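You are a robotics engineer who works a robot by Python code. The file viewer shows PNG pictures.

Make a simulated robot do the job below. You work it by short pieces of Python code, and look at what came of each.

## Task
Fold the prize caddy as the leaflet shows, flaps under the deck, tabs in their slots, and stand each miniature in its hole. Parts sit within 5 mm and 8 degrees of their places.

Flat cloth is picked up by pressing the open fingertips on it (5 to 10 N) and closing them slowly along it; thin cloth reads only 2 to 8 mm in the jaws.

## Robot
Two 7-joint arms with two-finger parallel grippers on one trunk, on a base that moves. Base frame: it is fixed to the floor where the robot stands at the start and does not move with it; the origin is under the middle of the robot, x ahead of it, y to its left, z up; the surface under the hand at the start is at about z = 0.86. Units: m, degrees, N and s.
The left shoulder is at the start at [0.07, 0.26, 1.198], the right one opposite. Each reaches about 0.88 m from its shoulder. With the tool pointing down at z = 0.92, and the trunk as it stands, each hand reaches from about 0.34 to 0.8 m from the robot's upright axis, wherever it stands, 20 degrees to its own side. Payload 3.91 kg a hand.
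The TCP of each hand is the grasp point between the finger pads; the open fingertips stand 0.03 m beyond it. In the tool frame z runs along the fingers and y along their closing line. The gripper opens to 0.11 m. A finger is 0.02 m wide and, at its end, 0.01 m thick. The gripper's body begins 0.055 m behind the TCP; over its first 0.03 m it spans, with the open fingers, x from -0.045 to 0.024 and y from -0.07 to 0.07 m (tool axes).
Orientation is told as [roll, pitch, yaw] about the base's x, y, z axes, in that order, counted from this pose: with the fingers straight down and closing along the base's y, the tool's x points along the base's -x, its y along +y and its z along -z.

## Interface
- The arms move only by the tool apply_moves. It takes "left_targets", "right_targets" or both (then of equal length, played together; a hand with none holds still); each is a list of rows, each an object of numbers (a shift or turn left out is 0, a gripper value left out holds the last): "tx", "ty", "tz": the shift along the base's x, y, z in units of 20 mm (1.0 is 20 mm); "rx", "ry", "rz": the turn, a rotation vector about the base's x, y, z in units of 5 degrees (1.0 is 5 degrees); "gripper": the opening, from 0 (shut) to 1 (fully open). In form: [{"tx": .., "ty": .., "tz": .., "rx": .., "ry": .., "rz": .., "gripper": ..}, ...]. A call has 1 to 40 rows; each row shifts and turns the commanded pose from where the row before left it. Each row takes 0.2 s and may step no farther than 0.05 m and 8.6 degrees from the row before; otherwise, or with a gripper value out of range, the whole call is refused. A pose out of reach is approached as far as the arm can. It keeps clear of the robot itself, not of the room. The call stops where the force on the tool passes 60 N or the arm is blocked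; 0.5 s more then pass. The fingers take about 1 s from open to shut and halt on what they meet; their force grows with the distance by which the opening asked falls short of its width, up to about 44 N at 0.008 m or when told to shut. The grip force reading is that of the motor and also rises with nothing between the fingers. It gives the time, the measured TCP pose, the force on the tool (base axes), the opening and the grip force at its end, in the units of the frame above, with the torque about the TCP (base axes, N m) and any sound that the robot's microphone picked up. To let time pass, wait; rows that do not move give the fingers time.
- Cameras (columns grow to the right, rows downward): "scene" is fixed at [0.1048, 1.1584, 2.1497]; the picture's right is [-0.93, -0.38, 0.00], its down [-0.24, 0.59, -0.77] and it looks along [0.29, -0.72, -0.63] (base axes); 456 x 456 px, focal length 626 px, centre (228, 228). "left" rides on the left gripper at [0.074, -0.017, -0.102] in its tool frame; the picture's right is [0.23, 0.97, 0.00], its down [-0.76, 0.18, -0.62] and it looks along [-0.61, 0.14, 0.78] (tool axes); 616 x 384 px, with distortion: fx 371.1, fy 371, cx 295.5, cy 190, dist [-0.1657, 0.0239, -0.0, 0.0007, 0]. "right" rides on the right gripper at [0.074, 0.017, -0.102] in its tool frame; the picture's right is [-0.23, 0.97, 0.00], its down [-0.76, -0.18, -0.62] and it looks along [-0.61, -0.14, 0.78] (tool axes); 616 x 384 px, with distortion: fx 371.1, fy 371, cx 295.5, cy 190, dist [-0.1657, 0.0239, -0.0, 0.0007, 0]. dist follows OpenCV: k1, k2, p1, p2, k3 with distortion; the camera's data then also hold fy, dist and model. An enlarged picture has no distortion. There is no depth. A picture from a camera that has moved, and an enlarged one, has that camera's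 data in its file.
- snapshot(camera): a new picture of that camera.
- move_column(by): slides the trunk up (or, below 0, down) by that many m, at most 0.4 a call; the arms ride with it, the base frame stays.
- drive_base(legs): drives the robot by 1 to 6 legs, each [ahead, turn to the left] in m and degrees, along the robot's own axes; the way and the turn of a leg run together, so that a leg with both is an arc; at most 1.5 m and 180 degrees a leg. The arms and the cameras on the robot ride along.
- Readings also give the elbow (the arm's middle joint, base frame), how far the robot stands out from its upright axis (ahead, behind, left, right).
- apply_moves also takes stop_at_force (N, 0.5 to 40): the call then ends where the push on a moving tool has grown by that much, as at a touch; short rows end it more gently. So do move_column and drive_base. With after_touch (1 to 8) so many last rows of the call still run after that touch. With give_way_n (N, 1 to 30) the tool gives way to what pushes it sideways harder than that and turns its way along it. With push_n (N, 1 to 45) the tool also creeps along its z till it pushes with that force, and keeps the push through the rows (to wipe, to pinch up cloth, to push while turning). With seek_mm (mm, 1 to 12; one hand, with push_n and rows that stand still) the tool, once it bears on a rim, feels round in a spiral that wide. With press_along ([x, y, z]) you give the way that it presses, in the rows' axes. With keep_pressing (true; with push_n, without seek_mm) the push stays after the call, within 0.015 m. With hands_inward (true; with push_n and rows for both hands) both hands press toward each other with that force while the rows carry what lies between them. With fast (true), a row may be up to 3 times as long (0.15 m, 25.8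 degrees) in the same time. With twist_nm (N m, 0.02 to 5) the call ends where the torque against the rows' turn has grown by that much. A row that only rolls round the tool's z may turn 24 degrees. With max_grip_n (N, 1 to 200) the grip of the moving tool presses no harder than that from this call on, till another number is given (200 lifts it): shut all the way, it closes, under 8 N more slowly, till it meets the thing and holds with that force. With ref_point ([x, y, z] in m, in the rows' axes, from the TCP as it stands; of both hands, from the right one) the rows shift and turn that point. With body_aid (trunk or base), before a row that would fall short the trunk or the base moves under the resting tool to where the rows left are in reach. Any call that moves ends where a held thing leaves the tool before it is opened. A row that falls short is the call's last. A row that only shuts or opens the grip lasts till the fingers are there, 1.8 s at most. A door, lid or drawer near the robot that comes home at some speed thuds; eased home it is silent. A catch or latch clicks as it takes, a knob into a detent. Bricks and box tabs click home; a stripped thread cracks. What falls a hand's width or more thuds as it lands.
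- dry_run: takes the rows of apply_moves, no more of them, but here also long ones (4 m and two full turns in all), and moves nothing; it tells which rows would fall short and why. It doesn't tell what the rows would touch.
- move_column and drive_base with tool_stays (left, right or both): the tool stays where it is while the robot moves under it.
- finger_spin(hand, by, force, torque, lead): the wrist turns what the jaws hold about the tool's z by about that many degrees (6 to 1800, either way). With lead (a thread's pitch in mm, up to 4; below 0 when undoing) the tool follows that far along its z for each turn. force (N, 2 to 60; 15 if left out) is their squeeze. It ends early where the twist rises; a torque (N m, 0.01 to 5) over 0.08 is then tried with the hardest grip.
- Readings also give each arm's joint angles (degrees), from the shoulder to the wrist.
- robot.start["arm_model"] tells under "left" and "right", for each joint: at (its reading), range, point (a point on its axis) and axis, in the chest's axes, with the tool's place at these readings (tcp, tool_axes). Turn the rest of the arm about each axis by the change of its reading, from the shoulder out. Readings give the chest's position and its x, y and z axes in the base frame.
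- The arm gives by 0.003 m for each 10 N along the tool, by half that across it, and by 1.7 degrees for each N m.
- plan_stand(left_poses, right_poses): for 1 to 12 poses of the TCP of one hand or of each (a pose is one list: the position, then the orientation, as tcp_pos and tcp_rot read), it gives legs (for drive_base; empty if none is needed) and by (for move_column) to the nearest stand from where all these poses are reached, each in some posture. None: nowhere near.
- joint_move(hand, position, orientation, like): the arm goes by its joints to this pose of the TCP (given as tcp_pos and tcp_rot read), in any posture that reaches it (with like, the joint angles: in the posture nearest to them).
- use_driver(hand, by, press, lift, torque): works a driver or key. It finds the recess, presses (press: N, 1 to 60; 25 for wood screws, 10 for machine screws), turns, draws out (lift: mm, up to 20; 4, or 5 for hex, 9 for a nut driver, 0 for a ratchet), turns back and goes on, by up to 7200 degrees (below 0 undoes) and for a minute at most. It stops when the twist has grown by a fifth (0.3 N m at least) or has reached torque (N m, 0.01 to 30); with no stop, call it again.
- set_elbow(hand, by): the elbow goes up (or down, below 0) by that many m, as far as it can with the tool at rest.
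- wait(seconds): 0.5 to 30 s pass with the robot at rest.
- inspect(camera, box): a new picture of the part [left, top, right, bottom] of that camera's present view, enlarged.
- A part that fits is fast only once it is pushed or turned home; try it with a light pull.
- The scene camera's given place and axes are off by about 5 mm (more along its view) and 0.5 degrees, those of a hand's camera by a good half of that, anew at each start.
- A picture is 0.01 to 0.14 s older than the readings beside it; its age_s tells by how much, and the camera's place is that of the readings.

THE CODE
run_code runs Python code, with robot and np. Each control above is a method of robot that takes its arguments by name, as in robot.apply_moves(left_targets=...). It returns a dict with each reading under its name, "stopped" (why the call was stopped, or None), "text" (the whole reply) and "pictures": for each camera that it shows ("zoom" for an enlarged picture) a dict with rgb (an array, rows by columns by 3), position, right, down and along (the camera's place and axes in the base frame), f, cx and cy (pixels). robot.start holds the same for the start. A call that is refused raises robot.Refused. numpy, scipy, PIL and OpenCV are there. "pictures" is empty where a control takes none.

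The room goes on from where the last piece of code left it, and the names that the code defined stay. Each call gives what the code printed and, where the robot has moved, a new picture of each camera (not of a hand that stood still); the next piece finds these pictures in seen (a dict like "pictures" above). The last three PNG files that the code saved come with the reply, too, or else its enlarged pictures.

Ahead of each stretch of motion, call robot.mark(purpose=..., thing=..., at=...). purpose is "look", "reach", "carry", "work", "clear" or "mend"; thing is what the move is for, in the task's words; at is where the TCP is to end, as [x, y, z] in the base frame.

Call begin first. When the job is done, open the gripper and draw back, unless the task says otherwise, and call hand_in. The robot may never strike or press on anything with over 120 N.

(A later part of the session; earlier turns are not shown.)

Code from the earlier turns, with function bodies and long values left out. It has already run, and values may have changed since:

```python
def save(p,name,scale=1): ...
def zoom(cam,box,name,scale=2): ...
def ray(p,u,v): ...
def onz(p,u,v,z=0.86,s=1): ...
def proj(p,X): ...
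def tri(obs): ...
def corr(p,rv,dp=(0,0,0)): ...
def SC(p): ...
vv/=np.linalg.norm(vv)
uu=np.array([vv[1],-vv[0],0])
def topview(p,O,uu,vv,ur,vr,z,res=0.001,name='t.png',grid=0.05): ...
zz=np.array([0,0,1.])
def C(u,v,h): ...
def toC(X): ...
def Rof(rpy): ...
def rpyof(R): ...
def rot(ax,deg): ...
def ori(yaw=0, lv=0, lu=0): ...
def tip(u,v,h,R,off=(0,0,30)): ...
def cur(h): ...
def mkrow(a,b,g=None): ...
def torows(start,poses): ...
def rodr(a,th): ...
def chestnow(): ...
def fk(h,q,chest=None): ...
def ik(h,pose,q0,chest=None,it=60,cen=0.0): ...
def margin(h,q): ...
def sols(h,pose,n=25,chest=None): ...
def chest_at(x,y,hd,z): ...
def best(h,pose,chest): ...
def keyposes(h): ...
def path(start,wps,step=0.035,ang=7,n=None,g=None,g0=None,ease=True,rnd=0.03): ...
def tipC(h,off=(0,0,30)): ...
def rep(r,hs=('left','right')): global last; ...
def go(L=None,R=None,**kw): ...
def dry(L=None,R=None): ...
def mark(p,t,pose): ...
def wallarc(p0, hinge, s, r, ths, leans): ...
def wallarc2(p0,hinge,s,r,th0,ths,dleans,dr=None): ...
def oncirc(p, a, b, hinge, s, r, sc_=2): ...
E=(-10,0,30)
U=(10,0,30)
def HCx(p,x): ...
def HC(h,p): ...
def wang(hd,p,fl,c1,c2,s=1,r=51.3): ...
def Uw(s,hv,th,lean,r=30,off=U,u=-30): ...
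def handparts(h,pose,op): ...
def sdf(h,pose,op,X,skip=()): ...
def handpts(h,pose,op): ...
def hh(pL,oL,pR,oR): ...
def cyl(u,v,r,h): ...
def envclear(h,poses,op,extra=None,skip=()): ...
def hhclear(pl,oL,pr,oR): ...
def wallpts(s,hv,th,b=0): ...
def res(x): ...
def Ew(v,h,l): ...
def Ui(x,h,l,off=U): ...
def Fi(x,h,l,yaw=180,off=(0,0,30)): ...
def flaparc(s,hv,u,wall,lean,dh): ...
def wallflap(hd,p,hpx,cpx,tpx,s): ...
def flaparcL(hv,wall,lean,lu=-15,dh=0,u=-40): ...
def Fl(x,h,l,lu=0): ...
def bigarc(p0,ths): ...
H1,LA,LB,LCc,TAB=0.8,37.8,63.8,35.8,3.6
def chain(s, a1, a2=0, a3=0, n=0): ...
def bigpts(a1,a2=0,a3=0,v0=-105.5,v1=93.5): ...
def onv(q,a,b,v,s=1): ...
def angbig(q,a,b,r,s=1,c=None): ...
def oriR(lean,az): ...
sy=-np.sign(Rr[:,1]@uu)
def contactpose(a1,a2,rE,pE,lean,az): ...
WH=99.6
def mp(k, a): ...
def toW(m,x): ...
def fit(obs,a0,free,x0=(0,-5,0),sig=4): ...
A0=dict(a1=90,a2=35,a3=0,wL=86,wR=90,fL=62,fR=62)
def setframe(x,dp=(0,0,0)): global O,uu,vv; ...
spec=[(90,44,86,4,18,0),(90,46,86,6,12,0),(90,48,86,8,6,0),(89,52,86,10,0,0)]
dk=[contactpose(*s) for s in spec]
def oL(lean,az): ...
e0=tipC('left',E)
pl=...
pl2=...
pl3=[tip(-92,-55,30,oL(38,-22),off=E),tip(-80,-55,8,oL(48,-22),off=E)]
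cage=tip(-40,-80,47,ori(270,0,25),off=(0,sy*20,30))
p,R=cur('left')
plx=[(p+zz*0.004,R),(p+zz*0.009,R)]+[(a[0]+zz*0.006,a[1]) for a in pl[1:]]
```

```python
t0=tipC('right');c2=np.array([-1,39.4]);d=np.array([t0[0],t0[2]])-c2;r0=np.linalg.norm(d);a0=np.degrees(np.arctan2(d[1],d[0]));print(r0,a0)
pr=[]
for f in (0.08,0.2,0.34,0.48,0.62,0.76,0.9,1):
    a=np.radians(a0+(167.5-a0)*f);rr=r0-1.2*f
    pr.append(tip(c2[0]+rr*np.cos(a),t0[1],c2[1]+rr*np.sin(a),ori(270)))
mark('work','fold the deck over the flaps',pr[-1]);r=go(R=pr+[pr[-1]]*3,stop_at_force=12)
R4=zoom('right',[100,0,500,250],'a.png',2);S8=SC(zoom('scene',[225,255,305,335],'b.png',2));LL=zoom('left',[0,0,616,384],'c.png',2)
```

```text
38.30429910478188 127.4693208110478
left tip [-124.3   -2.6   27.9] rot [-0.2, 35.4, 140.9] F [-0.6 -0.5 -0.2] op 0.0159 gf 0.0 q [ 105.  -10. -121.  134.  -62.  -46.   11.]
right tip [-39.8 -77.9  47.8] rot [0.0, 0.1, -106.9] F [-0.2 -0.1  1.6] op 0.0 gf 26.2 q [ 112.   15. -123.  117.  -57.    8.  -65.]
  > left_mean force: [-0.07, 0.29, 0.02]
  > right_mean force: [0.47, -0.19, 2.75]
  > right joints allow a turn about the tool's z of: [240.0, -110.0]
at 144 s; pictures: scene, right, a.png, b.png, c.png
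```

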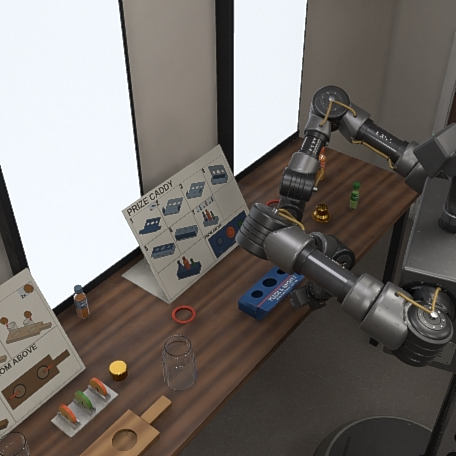

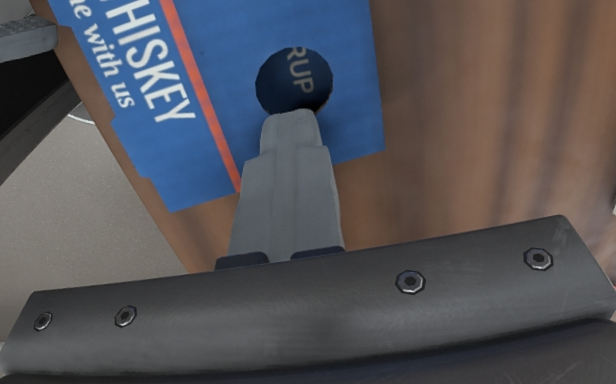

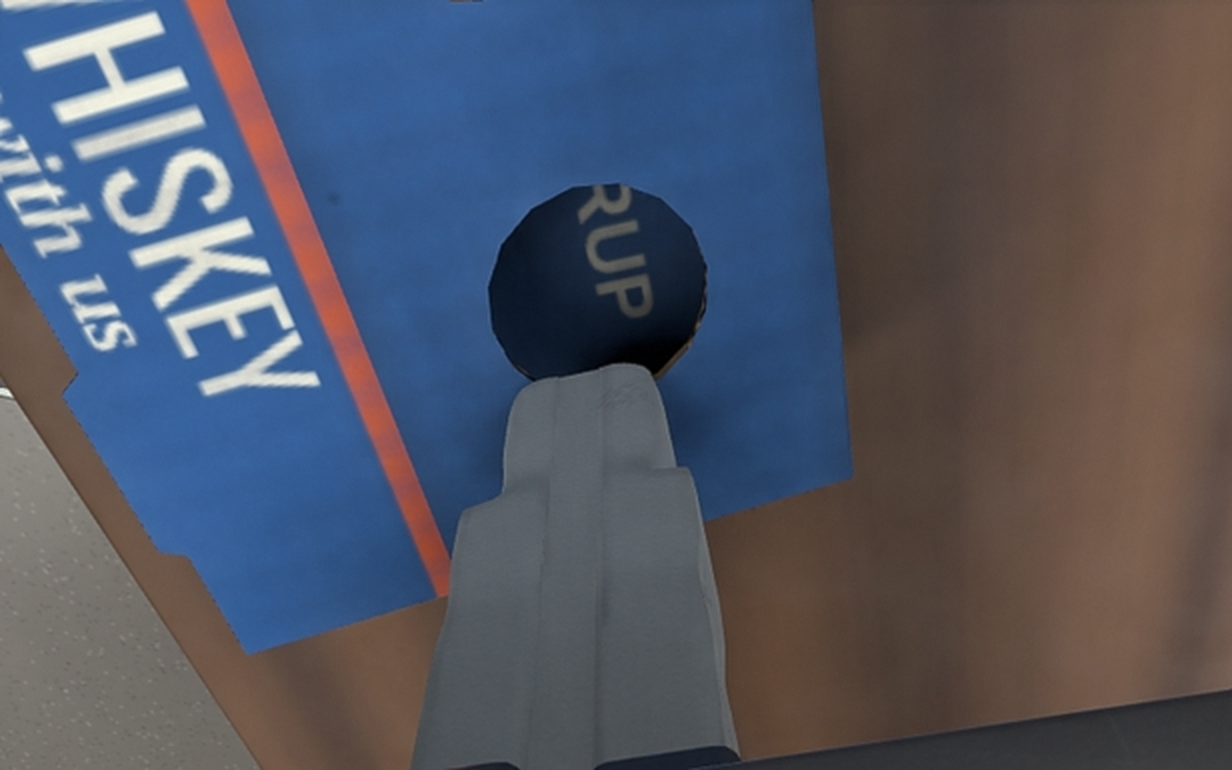

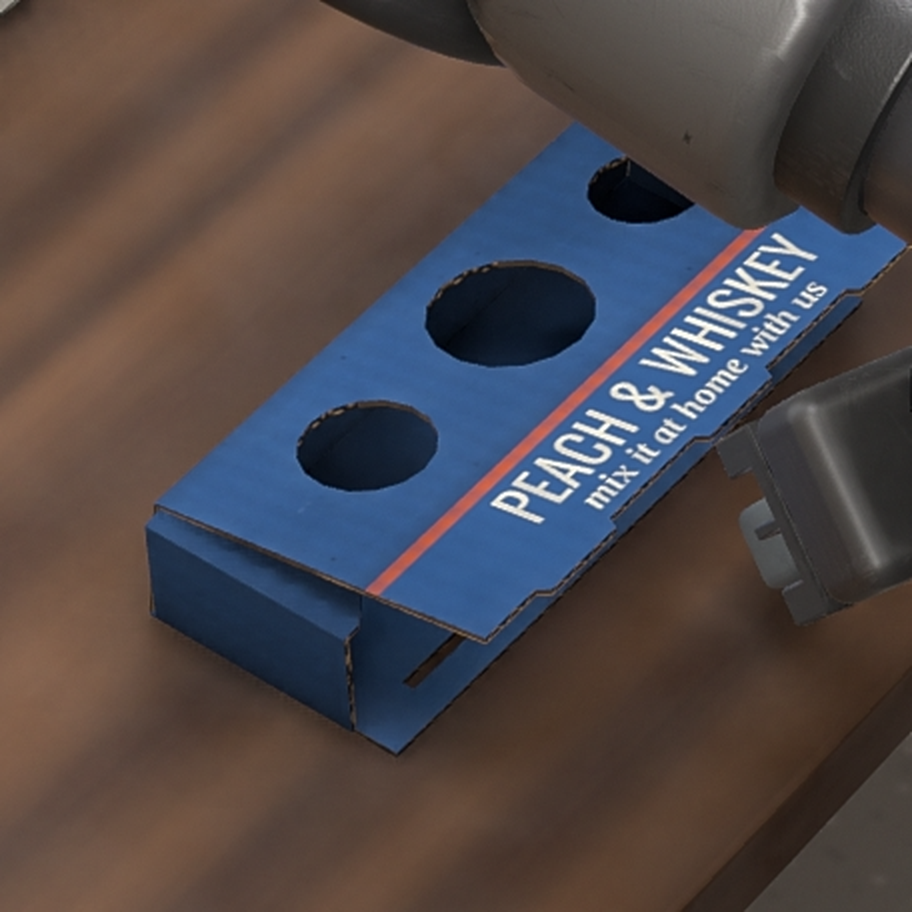

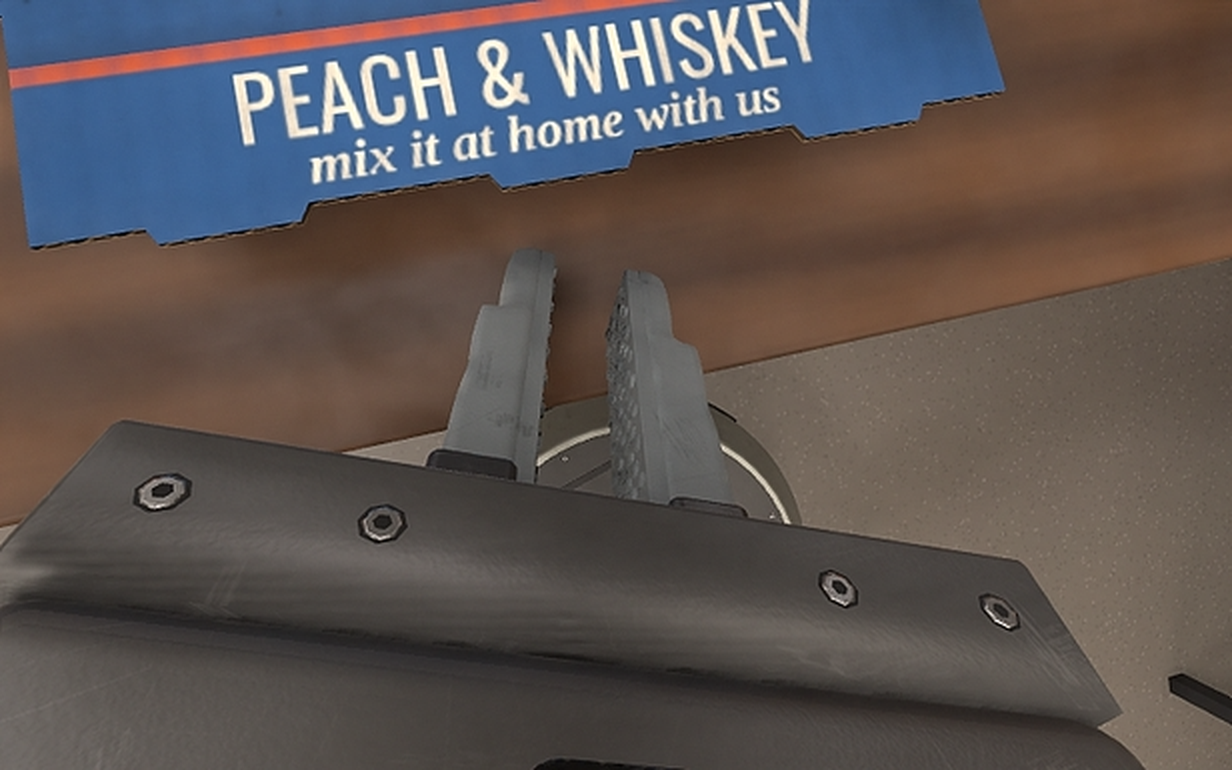

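```python
oR=(HC('right',R4),[(('p',137.4,-99.2,1.6),(247,655)),(('p',37.9,-99.2,1.6),(850,478)),(('p',70.4,-59,1.6),(598,290)),(('p',137.4,-80,1.6),(187,557)),(('p',137.4,-49.5,1.6),(78,374))])
oLf=(HC('left',LL),[(('p',137.4,-99.2,1.6),(1002,90)),(('p',137.4,99.2,1.6),(30,246)),(('p',137.4,-80,1.6),(923,103)),(('p',137.4,80,1.6),(146,229)),(('p',141,78,1.6),(158,242))])
oS=(S8,[(('b',-73,WH),(397,751)),(('p',137.4,99.2,1.6),(487,639)),(('p',37.9,99.2,1.6),(159,506)),(('p',70.4,0,1.6),(511,313)),(('p',70.4,58.5,1.6),(367,445)),(('w',1,-60.4,36.5,1.6),(345,638)),(('w',1,0,36.5,1.6),(145,527)),(('w',1,0,0,1.6),(154,616))])
x=fit([oR,oLf,oS],{**A0,'a2':80},['a1','a2','wL'],(0,0,0))
xr=fit([oR],{**A0,'a1':x[3],'a2':x[4]},[],(0,0,0),sig=.01);xl=fit([oLf],{**A0,'a1':x[3],'a2':x[4]},[],(0,0,0),sig=.01)
setframe(xr);print(tipC('right'),tipC('left',E))
```

```text
pose [-4.2 -0.4 -0.8] {'a1': 90.6, 'a2': 79.6, 'wL': 83.2} offs [[-0.7, -1.1, -1.2], [1.0, -0.8, -2.9], [-0.3, 1.9, -0.2]] maxres 1.8
pose [-5.1 -1.4 -0.7] {} offs [[-0.0, -0.0, -1.3]] maxres 0.59
pose [-3.3 -1.6 -1. ] {} offs [[-0.0, -0.0, -2.9]] maxres 1.21
[-35.8674 -78.1118  47.8   ] [-128.1968   -0.0797   22.1535]
at 144 s; pictures: none, as the robot has not moved
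```

```python
t0=tipC('right')
def cagep(op,lean,h,u=None): return tip(t0[0] if u is None else u,t0[1],h,ori(270,0,lean),off=(0,sy*op/2,30))+(op,)
pr=[cagep(6,1,47.6),cagep(12,2,47.3),cagep(18,3,47),cagep(24,4,46.8),cagep(30,5,46.6),cagep(36,6,46.5),cagep(42,6.5,46.4),cagep(42,7,46.3),cagep(42,9,45.6),cagep(42,11,44.6),cagep(42,12.5,43.5),cagep(42,13,42.5)]
RL=oL(33,-15)
sL=tip(-90,-60,61,RL,off=U)
pl=path(cur('left'),[tip(-119,-25,74,oL(33,-18),off=U),tip(-98,-52,76,RL,off=U),sL],n=len(pr),step=0.018,rnd=0.01,g=0)
envclear('left',pl[:9],16,dict(big=bigpts(90.6,79.6,0,-99,99)));hhclear(pl,8,pr,42)
def fw(g,a3,a1=91,d=24):
    A=180-g+a3;tilt=A-180;a2=180-g-a1
    if tilt<=33: u,h=chain(141,a1,a2,a3,1.6);return (u+(39.4-d)*0.839,h+(39.4-d)*0.545)
    return chain(LA+LB+d,a1,a2,a3,1.6)
pf=[tip(fw(g,a)[0],-60,fw(g,a)[1],RL,off=U) for g,a in((1,0),(1,20),(1,45),(4,70),(5,90),(0,90))]
if dry(L=pl+pf,R=pr+[pr[-1]]*6):
    mark('reach','front wall, with a stop behind the back wall',sL);r=go(pl+[pl[-1]]*2,pr+[pr[-1]]*2)
    print(tipC('right',(0,sy*21,30)),tipC('right',(0,-sy*21,30)),tipC('left',U))
R4=zoom('right',[100,0,500,250],'a.png',2);S8=SC(zoom('scene',[225,255,305,335],'b.png',2));LL=zoom('left',[0,0,616,384],'c.png',2)
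```

```text
left clear {'big': (12, 'finger', 8)}
hands (41, 'cam', 'body', 11)
dry: every row is in reach
left tip [-97.6 -57.9  57.6] rot [0.0, 33.1, 147.9] F [-0.8 -0.5  0.7] op 0.0002 gf 25.3 q [ 109.  -17. -112.  124.  -67.  -31.   18.]
right tip [-14.4 -78.3  37.8] rot [-13.3, -0.5, -107.1] F [-0.4  0.1  3.3] op 0.0425 gf 0.6 q [ 109.   16. -124.  102.  -56.   25.  -79.]
  > left_mean force: [-0.23, -0.57, 0.58]
  > right_mean force: [-1.0, 0.04, 3.05]
  > left joints allow a turn about the tool's z of: [190.0, -150.0]
  > right joints allow a turn about the tool's z of: [250.0, -100.0]
[-34.7969 -78.2183  42.6366] [  6.0764 -78.3771  32.9749] [-89.5113 -60.1134  63.0295]
at 147 s; pictures: scene, right, left, a.png, b.png, c.png
```

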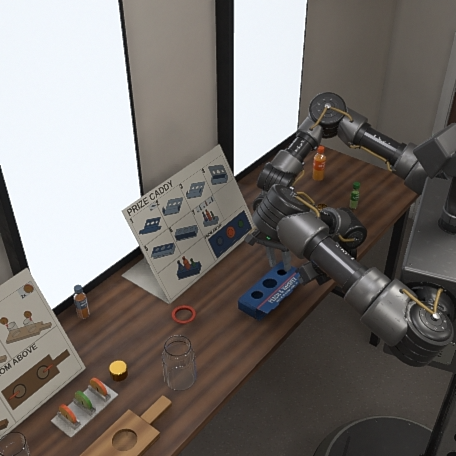

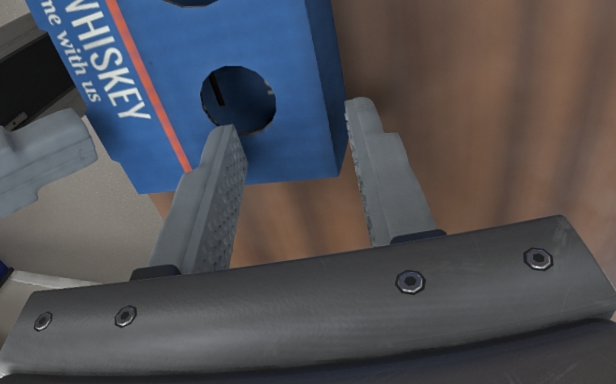

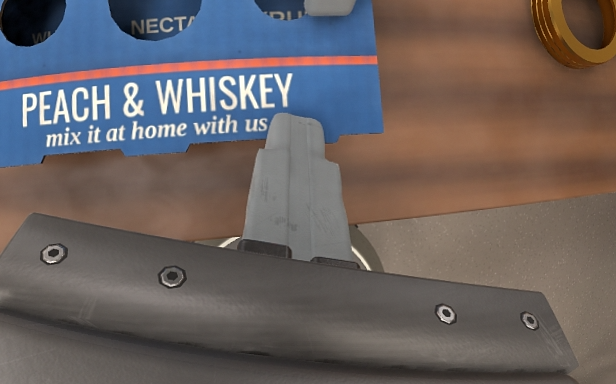

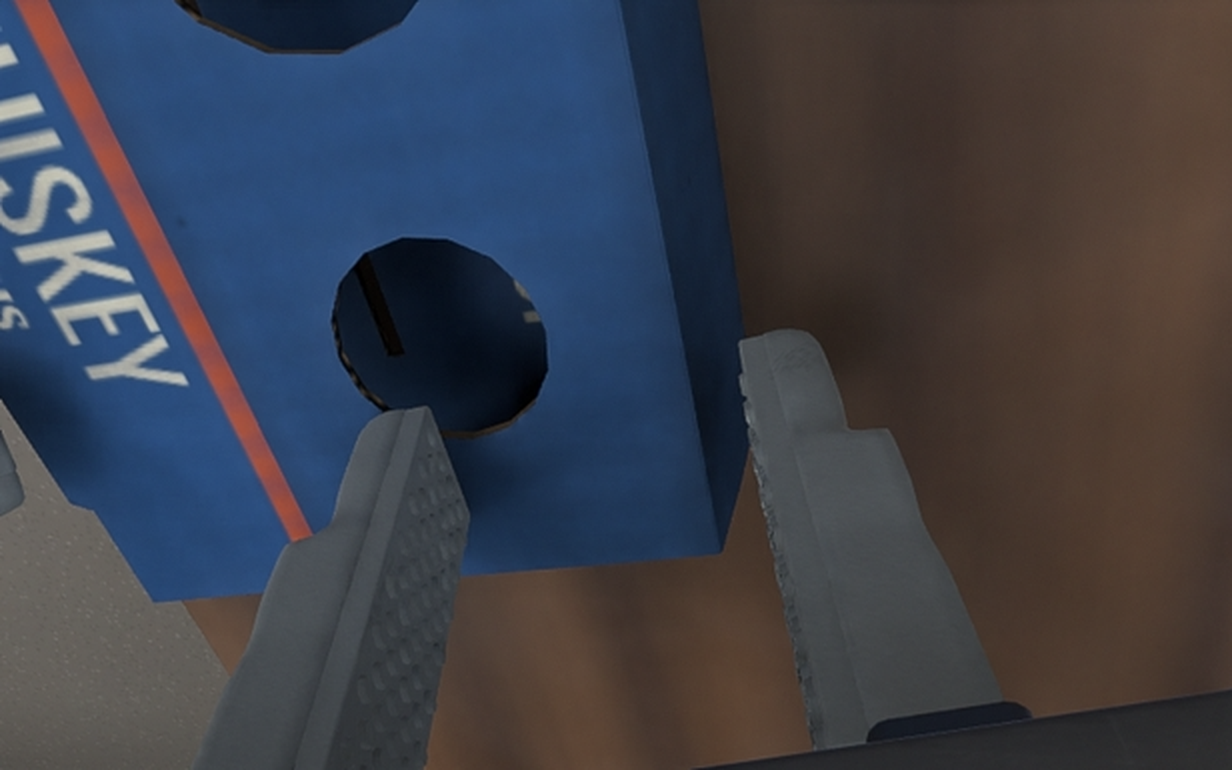

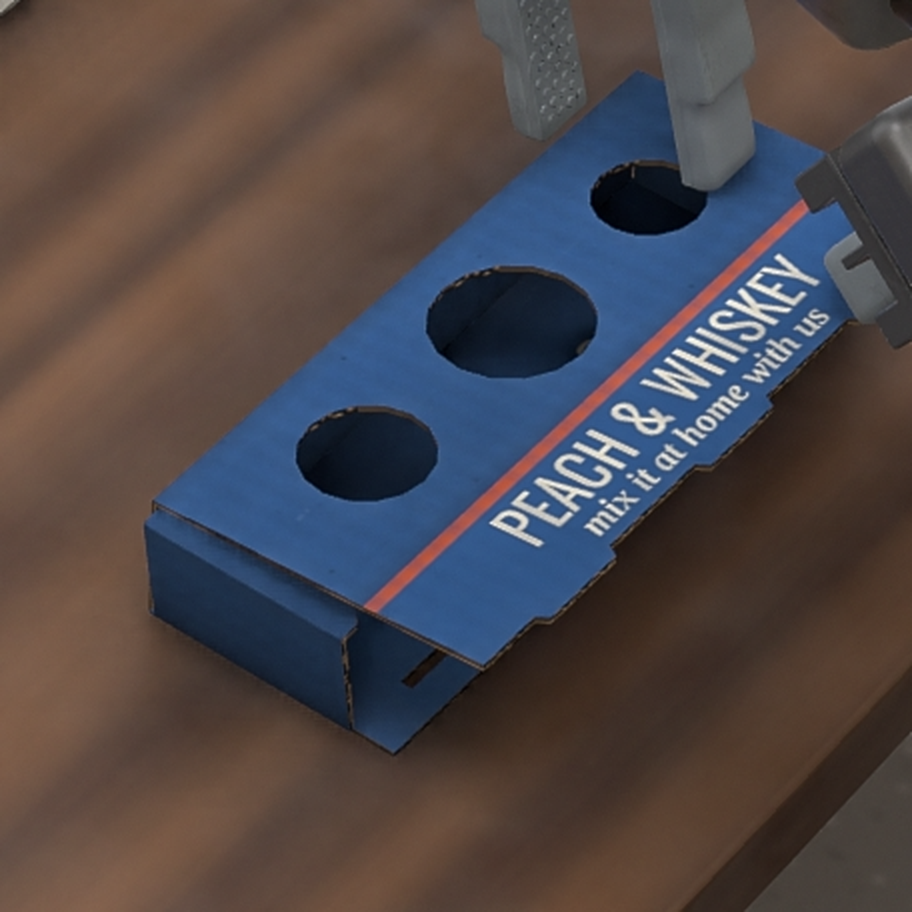

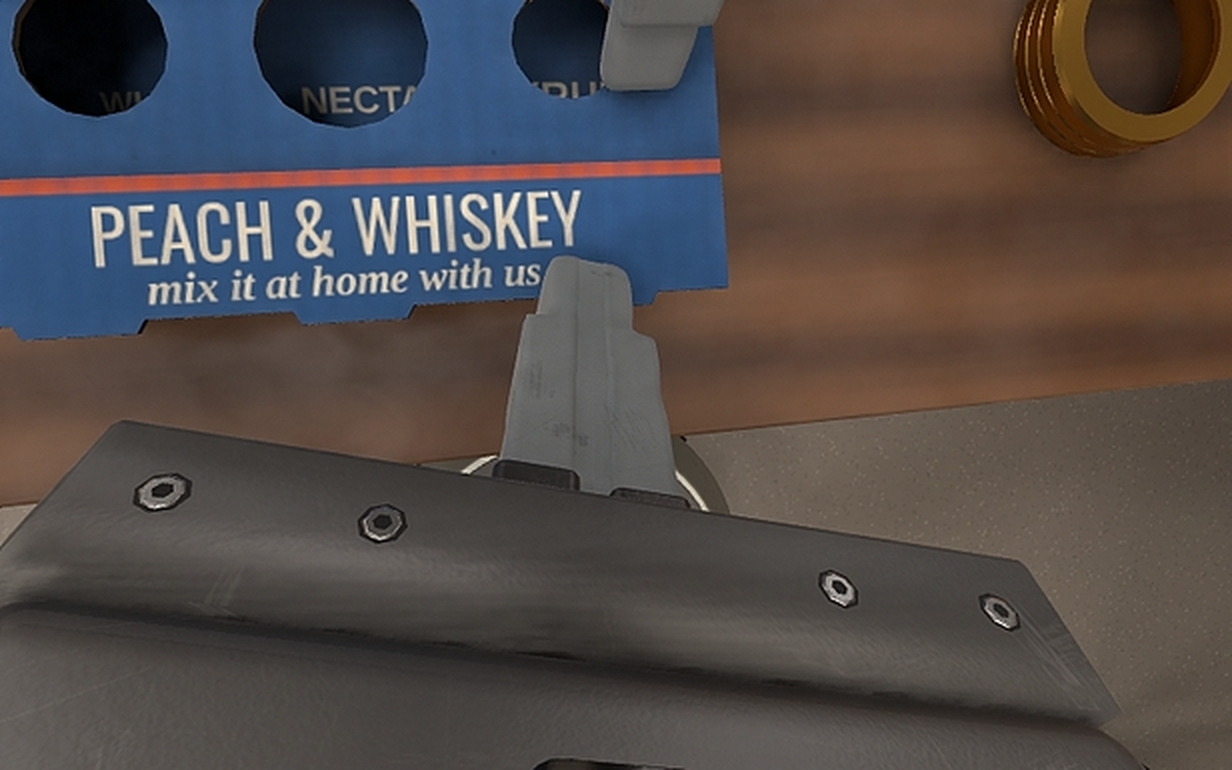

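```python
oR=(HC('right',R4),[(('p',137.4,-99.2,1.6),(154,602)),(('p',37.9,-99.2,1.6),(718,552)),(('p',70.4,-59,1.6),(440,338)),(('p',137.4,-80,1.6),(92,509)),(('b',-60.3,-80.3),(404,354))])
oLf=(HC('left',LL),[(('p',137.4,-99.2,1.6),(728,287)),(('p',137.4,-80,1.6),(657,291)),(('p',137.4,49.5,1.6),(146,320)),(('p',137.4,15.3,1.6),(293,311)),(('p',137.4,-15.3,1.6),(415,304)),(('p',70.4,0,1.6),(340,42)),(('p',70.4,58.5,1.6),(91,47))])
oS=(S8,[(('b',-73,WH),(395,749)),(('p',137.4,99.2,1.6),(484,665)),(('p',37.9,99.2,1.6),(156,501)),(('p',37.9,-99.2,1.6),(640,70)),(('p',70.4,0,1.6),(512,322)),(('p',70.4,58.5,1.6),(367,453)),(('w',1,-60.4,36.5,1.6),(342,636)),(('w',1,0,36.5,1.6),(144,524)),(('w',1,0,0,1.6),(152,613))])
x=fit([oR,oLf,oS],{**A0,'a2':85},['a1','a2','wL'],(0,0,0))
xr=fit([oR],{**A0,'a1':x[3],'a2':x[4]},[],(0,0,0),sig=.01);xl=fit([oLf],{**A0,'a1':x[3],'a2':x[4]},[],(0,0,0),sig=.01)
setframe(xr);print(tipC('right',(0,sy*21.2,30)),tipC('right',(0,-sy*21.2,30)))
setframe(xl);print(tipC('left',U))
p,R=cur('right')
seq=[(2,-8),(2,0),(1.5,8),(1,17),(1,26),(1,35),(1,44),(1.5,52)]
pl=[tip(fw(g,a)[0],-60,fw(g,a)[1]-1,RL,off=U) for g,a in seq]
pr=[(p-uu*0.002-zz*0.0003,R,38.5)]+[(p-uu*0.002-zz*0.0006,R)]*7
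mark('work','fold down the front wall',pl[-1]);r=go(pl+[pl[-1]]*2,pr+[pr[-1]]*2,stop_at_force=12)
print(tipC('right',(0,sy*19.2,30)),tipC('right',(0,-sy*19.2,30)),tipC('left',U))
R4=zoom('right',[0,20,400,270],'a.png',2);S8=SC(zoom('scene',[225,255,305,335],'b.png',2));LL=zoom('left',[0,0,420,262],'c.png',2)
```

```text
pose [-5.3 -0.1 -1.5] {'a1': 89.2, 'a2': 85.9, 'wL': 83.5} offs [[-0.0, -0.2, -1.1], [-0.4, -0.6, -2.0], [0.4, 0.8, -0.6]] maxres 1.51
pose [-5.3 -0.3 -1.5] {} offs [[0.0, 0.0, -1.1]] maxres 0.83
pose [-5.7 -1.1 -1.8] {} offs [[0.0, -0.0, -2.0]] maxres 0.95
[-33.622  -79.8631  42.6826] [  7.6387 -79.4338  32.9289]
[-87.6905 -62.1601  63.0295]
left tip [-90.9 -57.7  16.5] rot [0.1, 33.0, 148.1] F [-3.2  0.6  3. ] op 0.0002 gf 24.8 q [ 101.  -16. -114.  120.  -69.  -36.   14.]
right tip [-11.9 -79.2  37.2] rot [-12.9, -0.1, -106.9] F [ 2.5 -0.   1.5] op 0.0385 gf 0.7 q [ 109.   16. -124.  102.  -56.   24.  -78.]
  > left_mean force: [-2.12, 1.76, 4.0]
  > right_mean force: [2.12, -1.13, 2.25]
  > left joints allow a turn about the tool's z of: [180.0, -160.0]
  > right joints allow a turn about the tool's z of: [250.0, -100.0]
[-30.6438 -79.5687  41.4436] [  6.7788 -78.7796  32.8708] [-82.7377 -59.647   21.9863]
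at 149 s; pictures: scene, right, left, a.png, b.png, c.png
```

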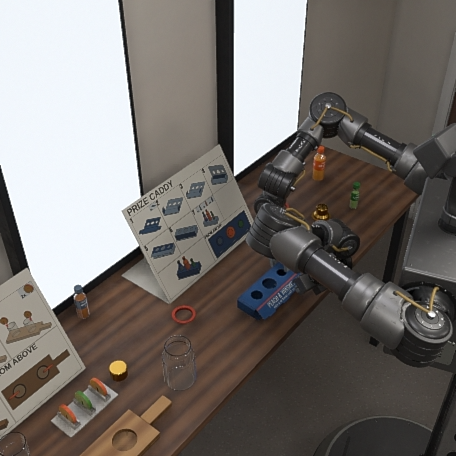

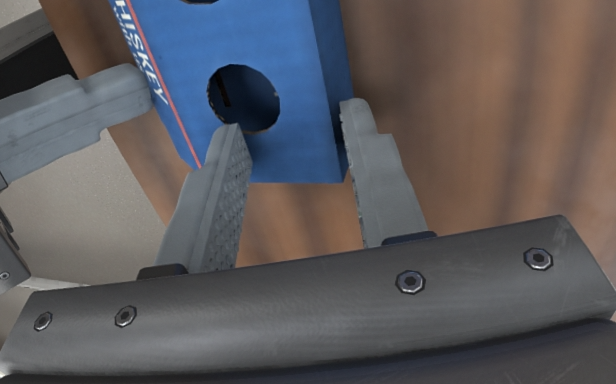

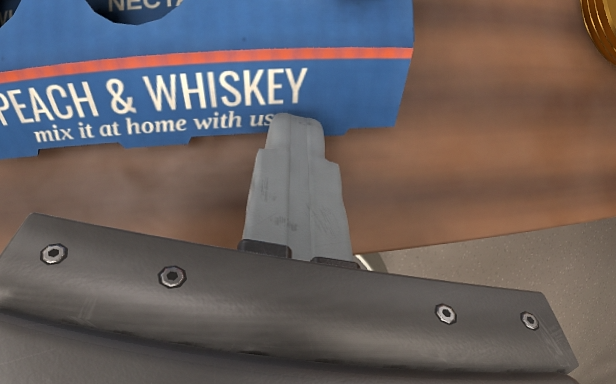

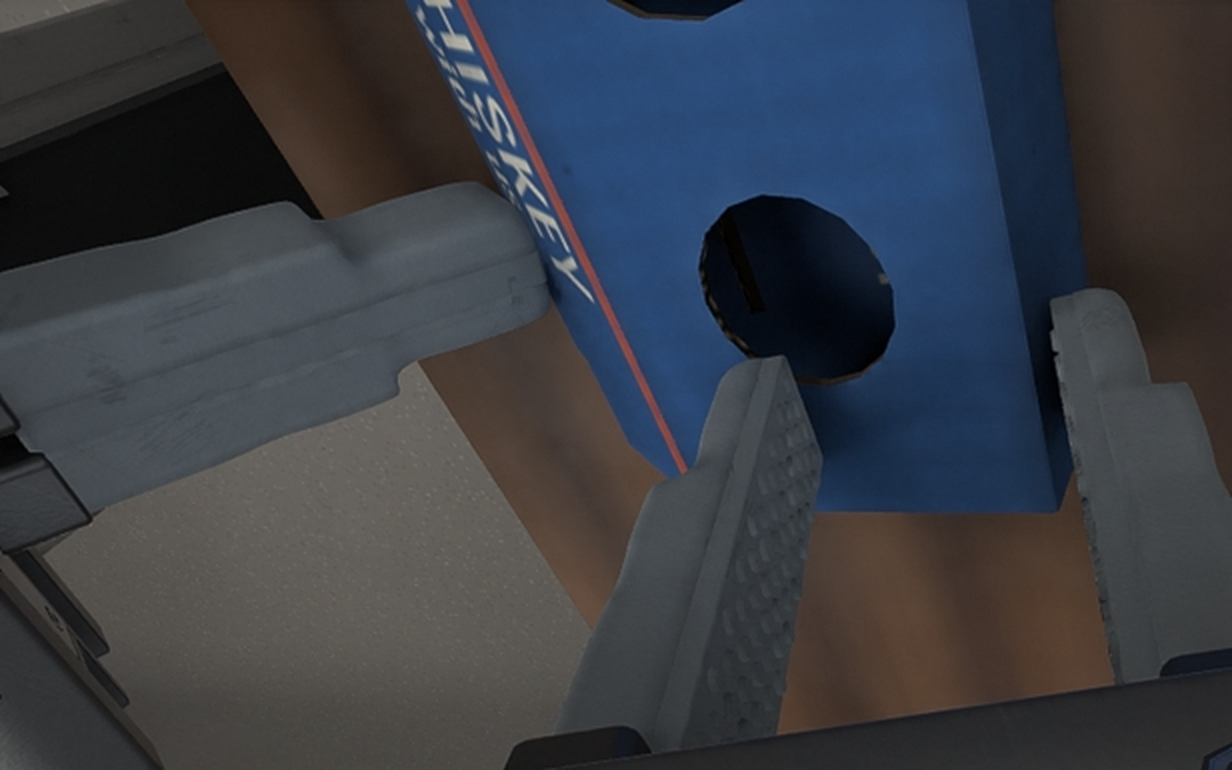

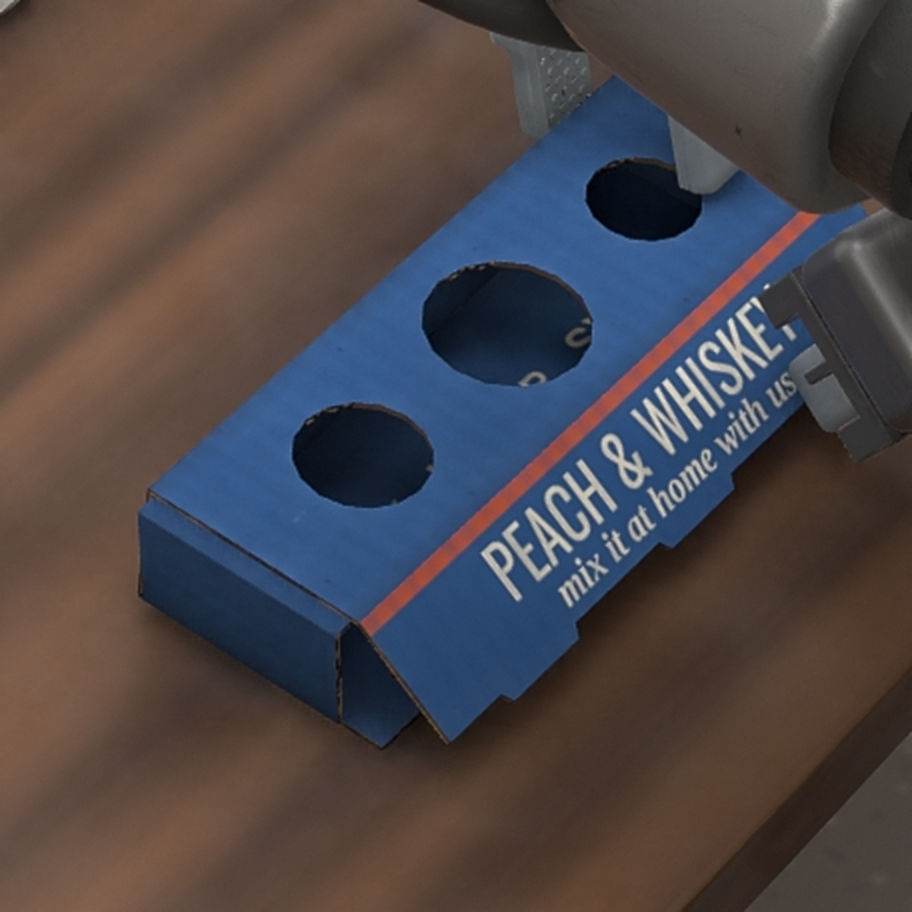

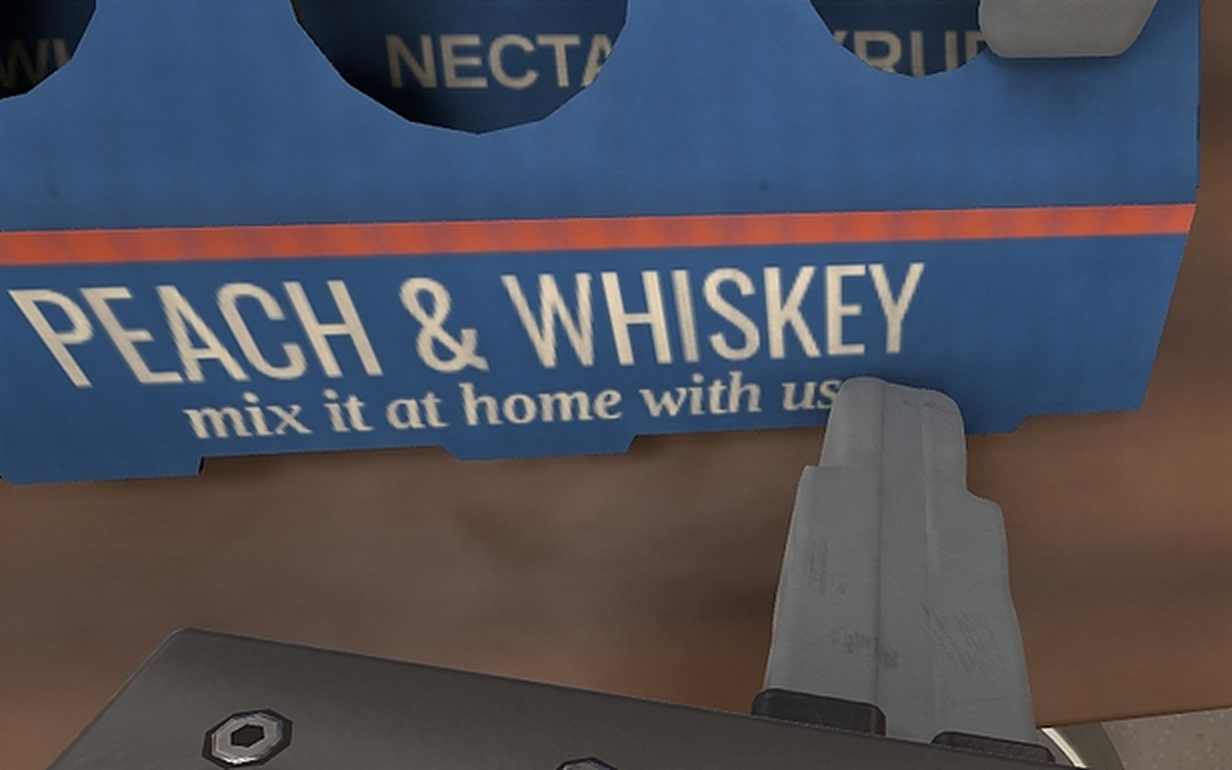

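```python
mp0=mp
def mp(k,a):
    m=mp0(k,a);t=np.radians(a.get('tp',0));du=m[0]+73
    return np.array([-73+du*np.cos(t)-m[2]*np.sin(t),m[1],du*np.sin(t)+m[2]*np.cos(t)])
oR=(HC('right',R4),[(('p',137.4,-99.2,1.6),(633,447)),(('p',37.9,-99.2,1.6),(1054,513)),(('p',70.4,-59,1.6),(797,289)),(('b',-60.3,-80.3),(766,311))])
oLf=(HC('left',LL),[(('p',137.4,-99.2,1.6),(1142,409)),(('p',101.7,-99.2,1.6),(1194,203)),(('p',137.4,-80,1.6),(1028,416)),(('p',137.4,49.5,1.6),(203,458)),(('p',137.4,15.3,1.6),(442,446)),(('p',137.4,-15.3,1.6),(636,436)),(('p',141,-13.3,1.6),(626,452))])
oS=(S8,[(('b',-73,WH),(382,744)),(('p',137.4,99.2,1.6),(450,739)),(('p',101.7,99.2,1.6),(361,620)),(('p',37.9,99.2,1.6),(149,488)),(('p',70.4,0,1.6),(508,324)),(('p',70.4,58.5,1.6),(363,455)),(('p',70.4,-59,1.6),(644,199)),(('w',1,-60.4,36.5,1.6),(335,636)),(('w',1,0,36.5,1.6),(138,510)),(('w',1,0,0,1.6),(140,595)),(('w',1,-60.4,0,1.6),(337,720))])
x=fit([oR,oLf,oS],{**A0,'a2':88,'a3':50,'tp':0},['a1','a2','a3','wL','tp'],(0,0,0))
AA={**A0,**dict(zip(['a1','a2','a3','wL','tp'],x[3:8]))}
xr=fit([oR],AA,[],(0,0,0),sig=.01);xl=fit([oLf],AA,[],(0,0,0),sig=.01)
setframe(xr);print(tipC('right',(0,sy*19.2,30)),tipC('right',(0,-sy*19.2,30)))
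setframe(xl);print(tipC('left',U),mp(('p',101.6,0,0),AA),mp(('p',141,0,0),AA))
```

```text
pose [-1.3 -0.9 -1.2] {'a1': 89.7, 'a2': 91.4, 'a3': 36.5, 'wL': 82.7, 'tp': 2.3} offs [[-1.1, -0.9, -0.5], [0.6, -0.7, -0.8], [0.5, 1.7, -0.2]] maxres 1.43
pose [-2.8 -1.7 -1. ] {} offs [[0.0, -0.0, -0.5]] maxres 0.94
pose [-0.7 -1.8 -1.3] {} offs [[0.0, -0.0, -0.8]] maxres 0.58
[-34.643  -78.6206  41.4436] [  2.7868 -78.3408  32.8708]
[-88.2173 -58.3949  21.9863] [-64.3254   0.      38.5994] [-94.5817   0.      13.3622]
at 149 s; pictures: none, as the robot has not moved
```

```python
RT=(0,-sy*19.2,30)
rt=tipC('right',RT);R0_=cur('right')[1]
ul=tipC('left',U);RLc=cur('left')[1]
seq=[(-85.8,20.2,0.15),(-83.3,19,0.35),(-80.3,18.6,0.6),(-76.7,18.2,0.85),(-73,17.6,1),(-70.5,17.1,1)]
pl=[tip(u,ul[1],h,rot(vv,3*f)@RLc,off=U) for u,h,f in seq]
pr=[tip(rt[0],rt[1],rt[2]-2.6*f,rot(vv,9*f)@R0_,off=RT) for u,h,f in seq]
mark('work','fold down the front wall',pl[-1]);r=go(pl+[pl[-1]]*3,pr+[pr[-1]]*3,stop_at_force=12)
print(tipC('right',(0,sy*19.2,30)),tipC('right',RT),tipC('left',U))
R4=zoom('right',[0,20,400,270],'a.png',2);S8=SC(zoom('scene',[230,265,295,330],'b.png',2));LL=zoom('left',[0,0,420,262],'c.png',2)
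```

```text
left tip [-79.3 -56.   10.9] rot [1.0, 29.7, 148.6] F [-4.3  0.8 -1. ] op 0.0002 gf 25.6 q [  99.  -13. -113.  115.  -65.  -32.    5.]
right tip [-17.6 -78.4  37.1] rot [-21.6, 0.0, -107.4] F [ 4.8 -1.2  1.2] op 0.039 gf 1.8 q [ 107.   16. -125.   95.  -56.   35.  -84.]
  > left_mean force: [-4.13, 2.87, -1.13]
  > right_mean force: [4.24, -3.34, 0.98]
  > left joints allow a turn about the tool's z of: [180.0, -170.0]
  > right joints allow a turn about the tool's z of: [260.0, -90.0]
[-35.4774 -78.5019  44.1747] [  0.2256 -78.3483  30.0387] [-70.8519 -58.018   15.8996]
at 151 s; pictures: scene, right, left, a.png, b.png, c.png
```

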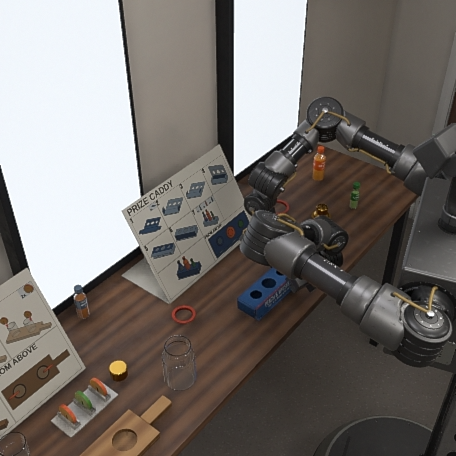

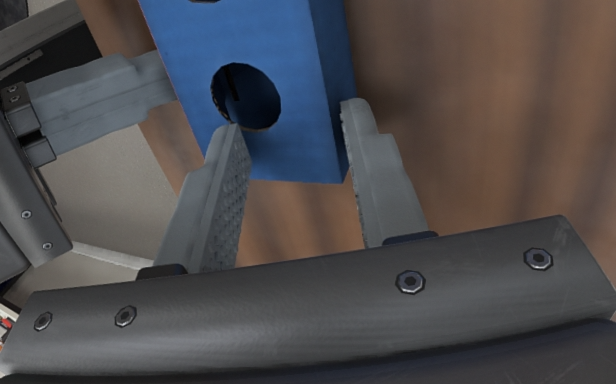

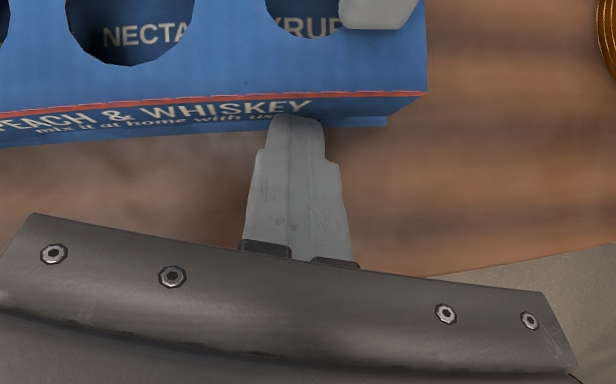

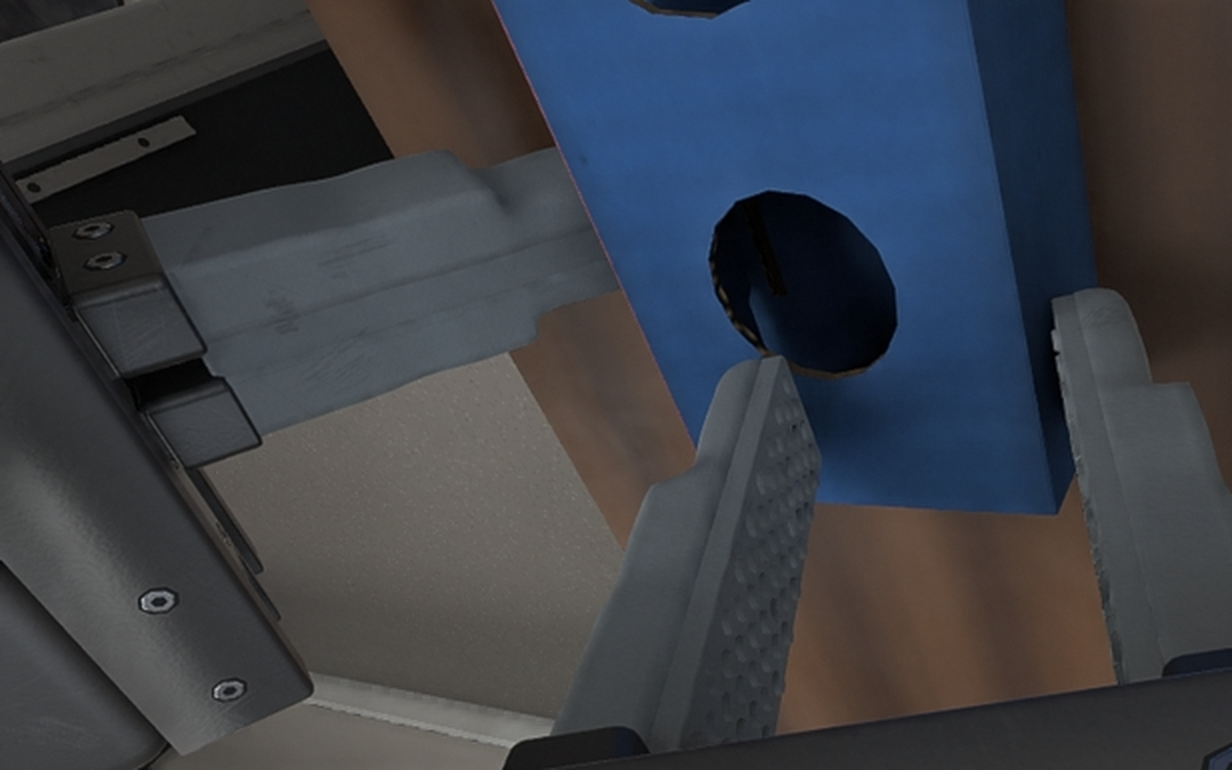

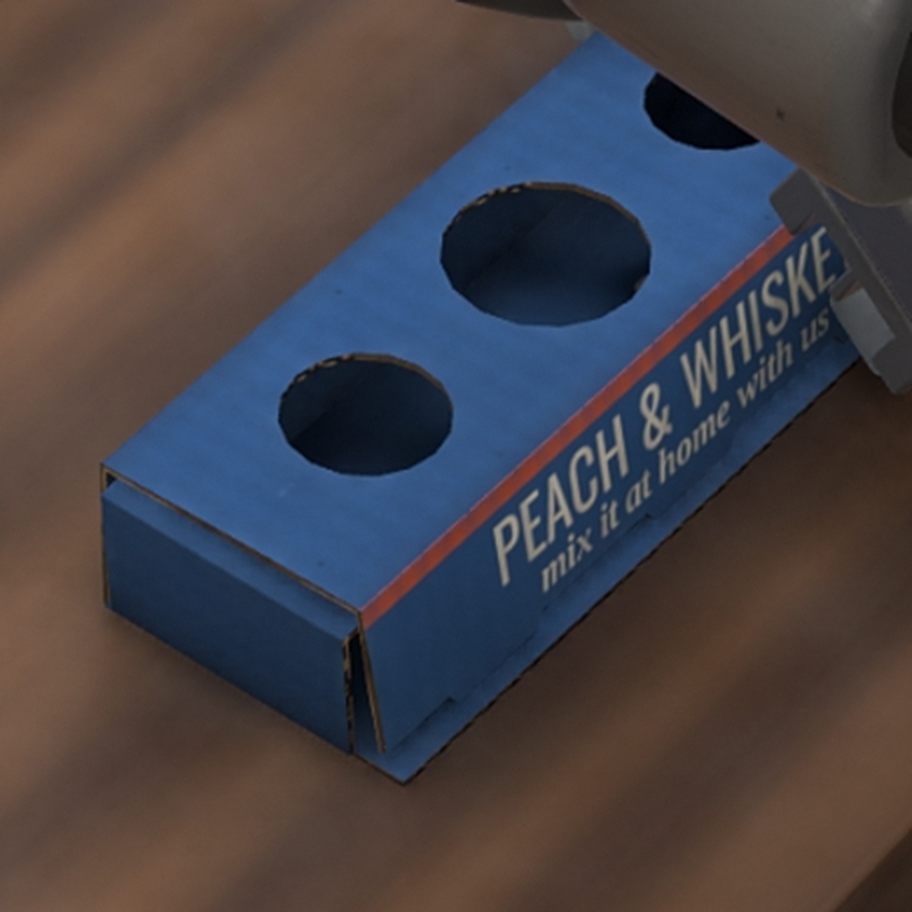

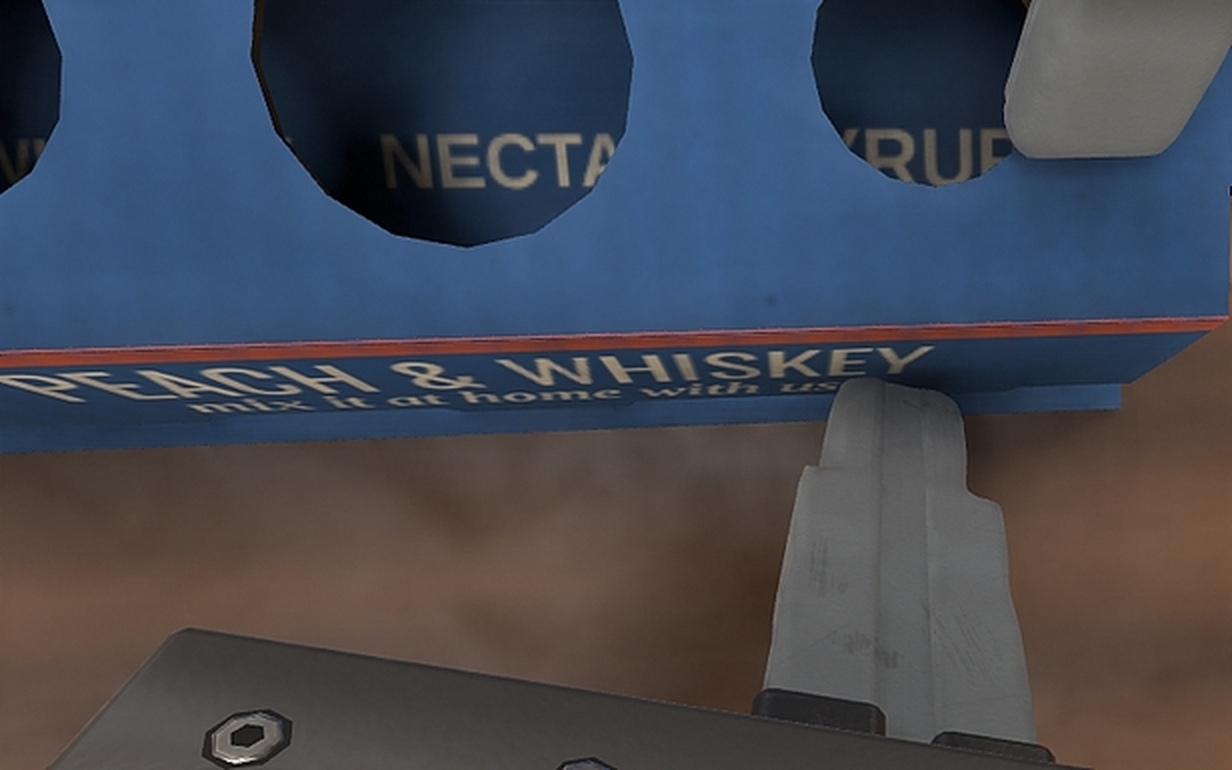

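```python
oR=(HC('right',R4),[(('p',37.9,-99.2,1.6),(1054,514)),(('p',70.4,-59,1.6),(803,285)),(('b',-60.3,-80.3),(788,294))])
oLf=(HC('left',LL),[(('p',137.4,-99.2,1.6),(1130,383)),(('p',101.7,-99.2,1.6),(1230,318)),(('b',-73,-WH),(1121,409)),(('p',137.4,-80,1.6),(1016,388)),(('p',137.4,-15.3,1.6),(634,402))])
oS=(S8,[(('b',-73,WH),(404,779)),(('p',137.4,99.2,1.6),(385,750)),(('p',101.7,99.2,1.6),(362,613)),(('p',37.7,99.2,1.6),(101,465)),(('p',70.4,0,1.6),(546,254)),(('p',70.4,58.5,1.6),(365,414)),(('w',1,-60.4,36.5,1.6),(342,640)),(('w',1,0,36.5,1.6),(103,498)),(('w',1,0,0,1.6),(108,607)),(('w',1,-60.4,0,1.6),(347,751)),(('p',137.4,80,1.6),(449,698))])
x=fit([oR,oLf,oS],{**A0,'a2':88,'a3':80,'tp':0},['a1','a2','a3','wL','tp'],(0,0,0))
AA={**A0,**dict(zip(['a1','a2','a3','wL','tp'],x[3:8]))}
print('tab tip (base frame of caddy)',mp0(('p',141,0,0),AA),mp0(('p',141,0,1.6),AA))
def bright(p,name,g=0.55,scale=2):
    a=255*(p['rgb']/255.)**g;save(dict(rgb=a),name,scale)
bright(zoom('scene',[248,300,276,328],'b.png',2),'b.png')
bright(zoom('right',[190,55,300,135],'a.png',2),'a.png',0.45)
bright(zoom('left',[310,75,440,150],'c.png',2),'c.png',0.7)
```

```text
pose [-3.4 -1.5 -2. ] {'a1': 85.8, 'a2': 92.5, 'a3': 81.0, 'wL': 83.7, 'tp': -0.3} offs [[-0.2, -0.7, -0.5], [0.2, -0.9, 0.2], [-0.0, 1.7, -0.3]] maxres 0.91
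tab tip (base frame of caddy) [-67.5383   0.       2.48  ] [-69.1105   0.       2.7767]
at 151 s; pictures: b.png, a.png, c.png
```

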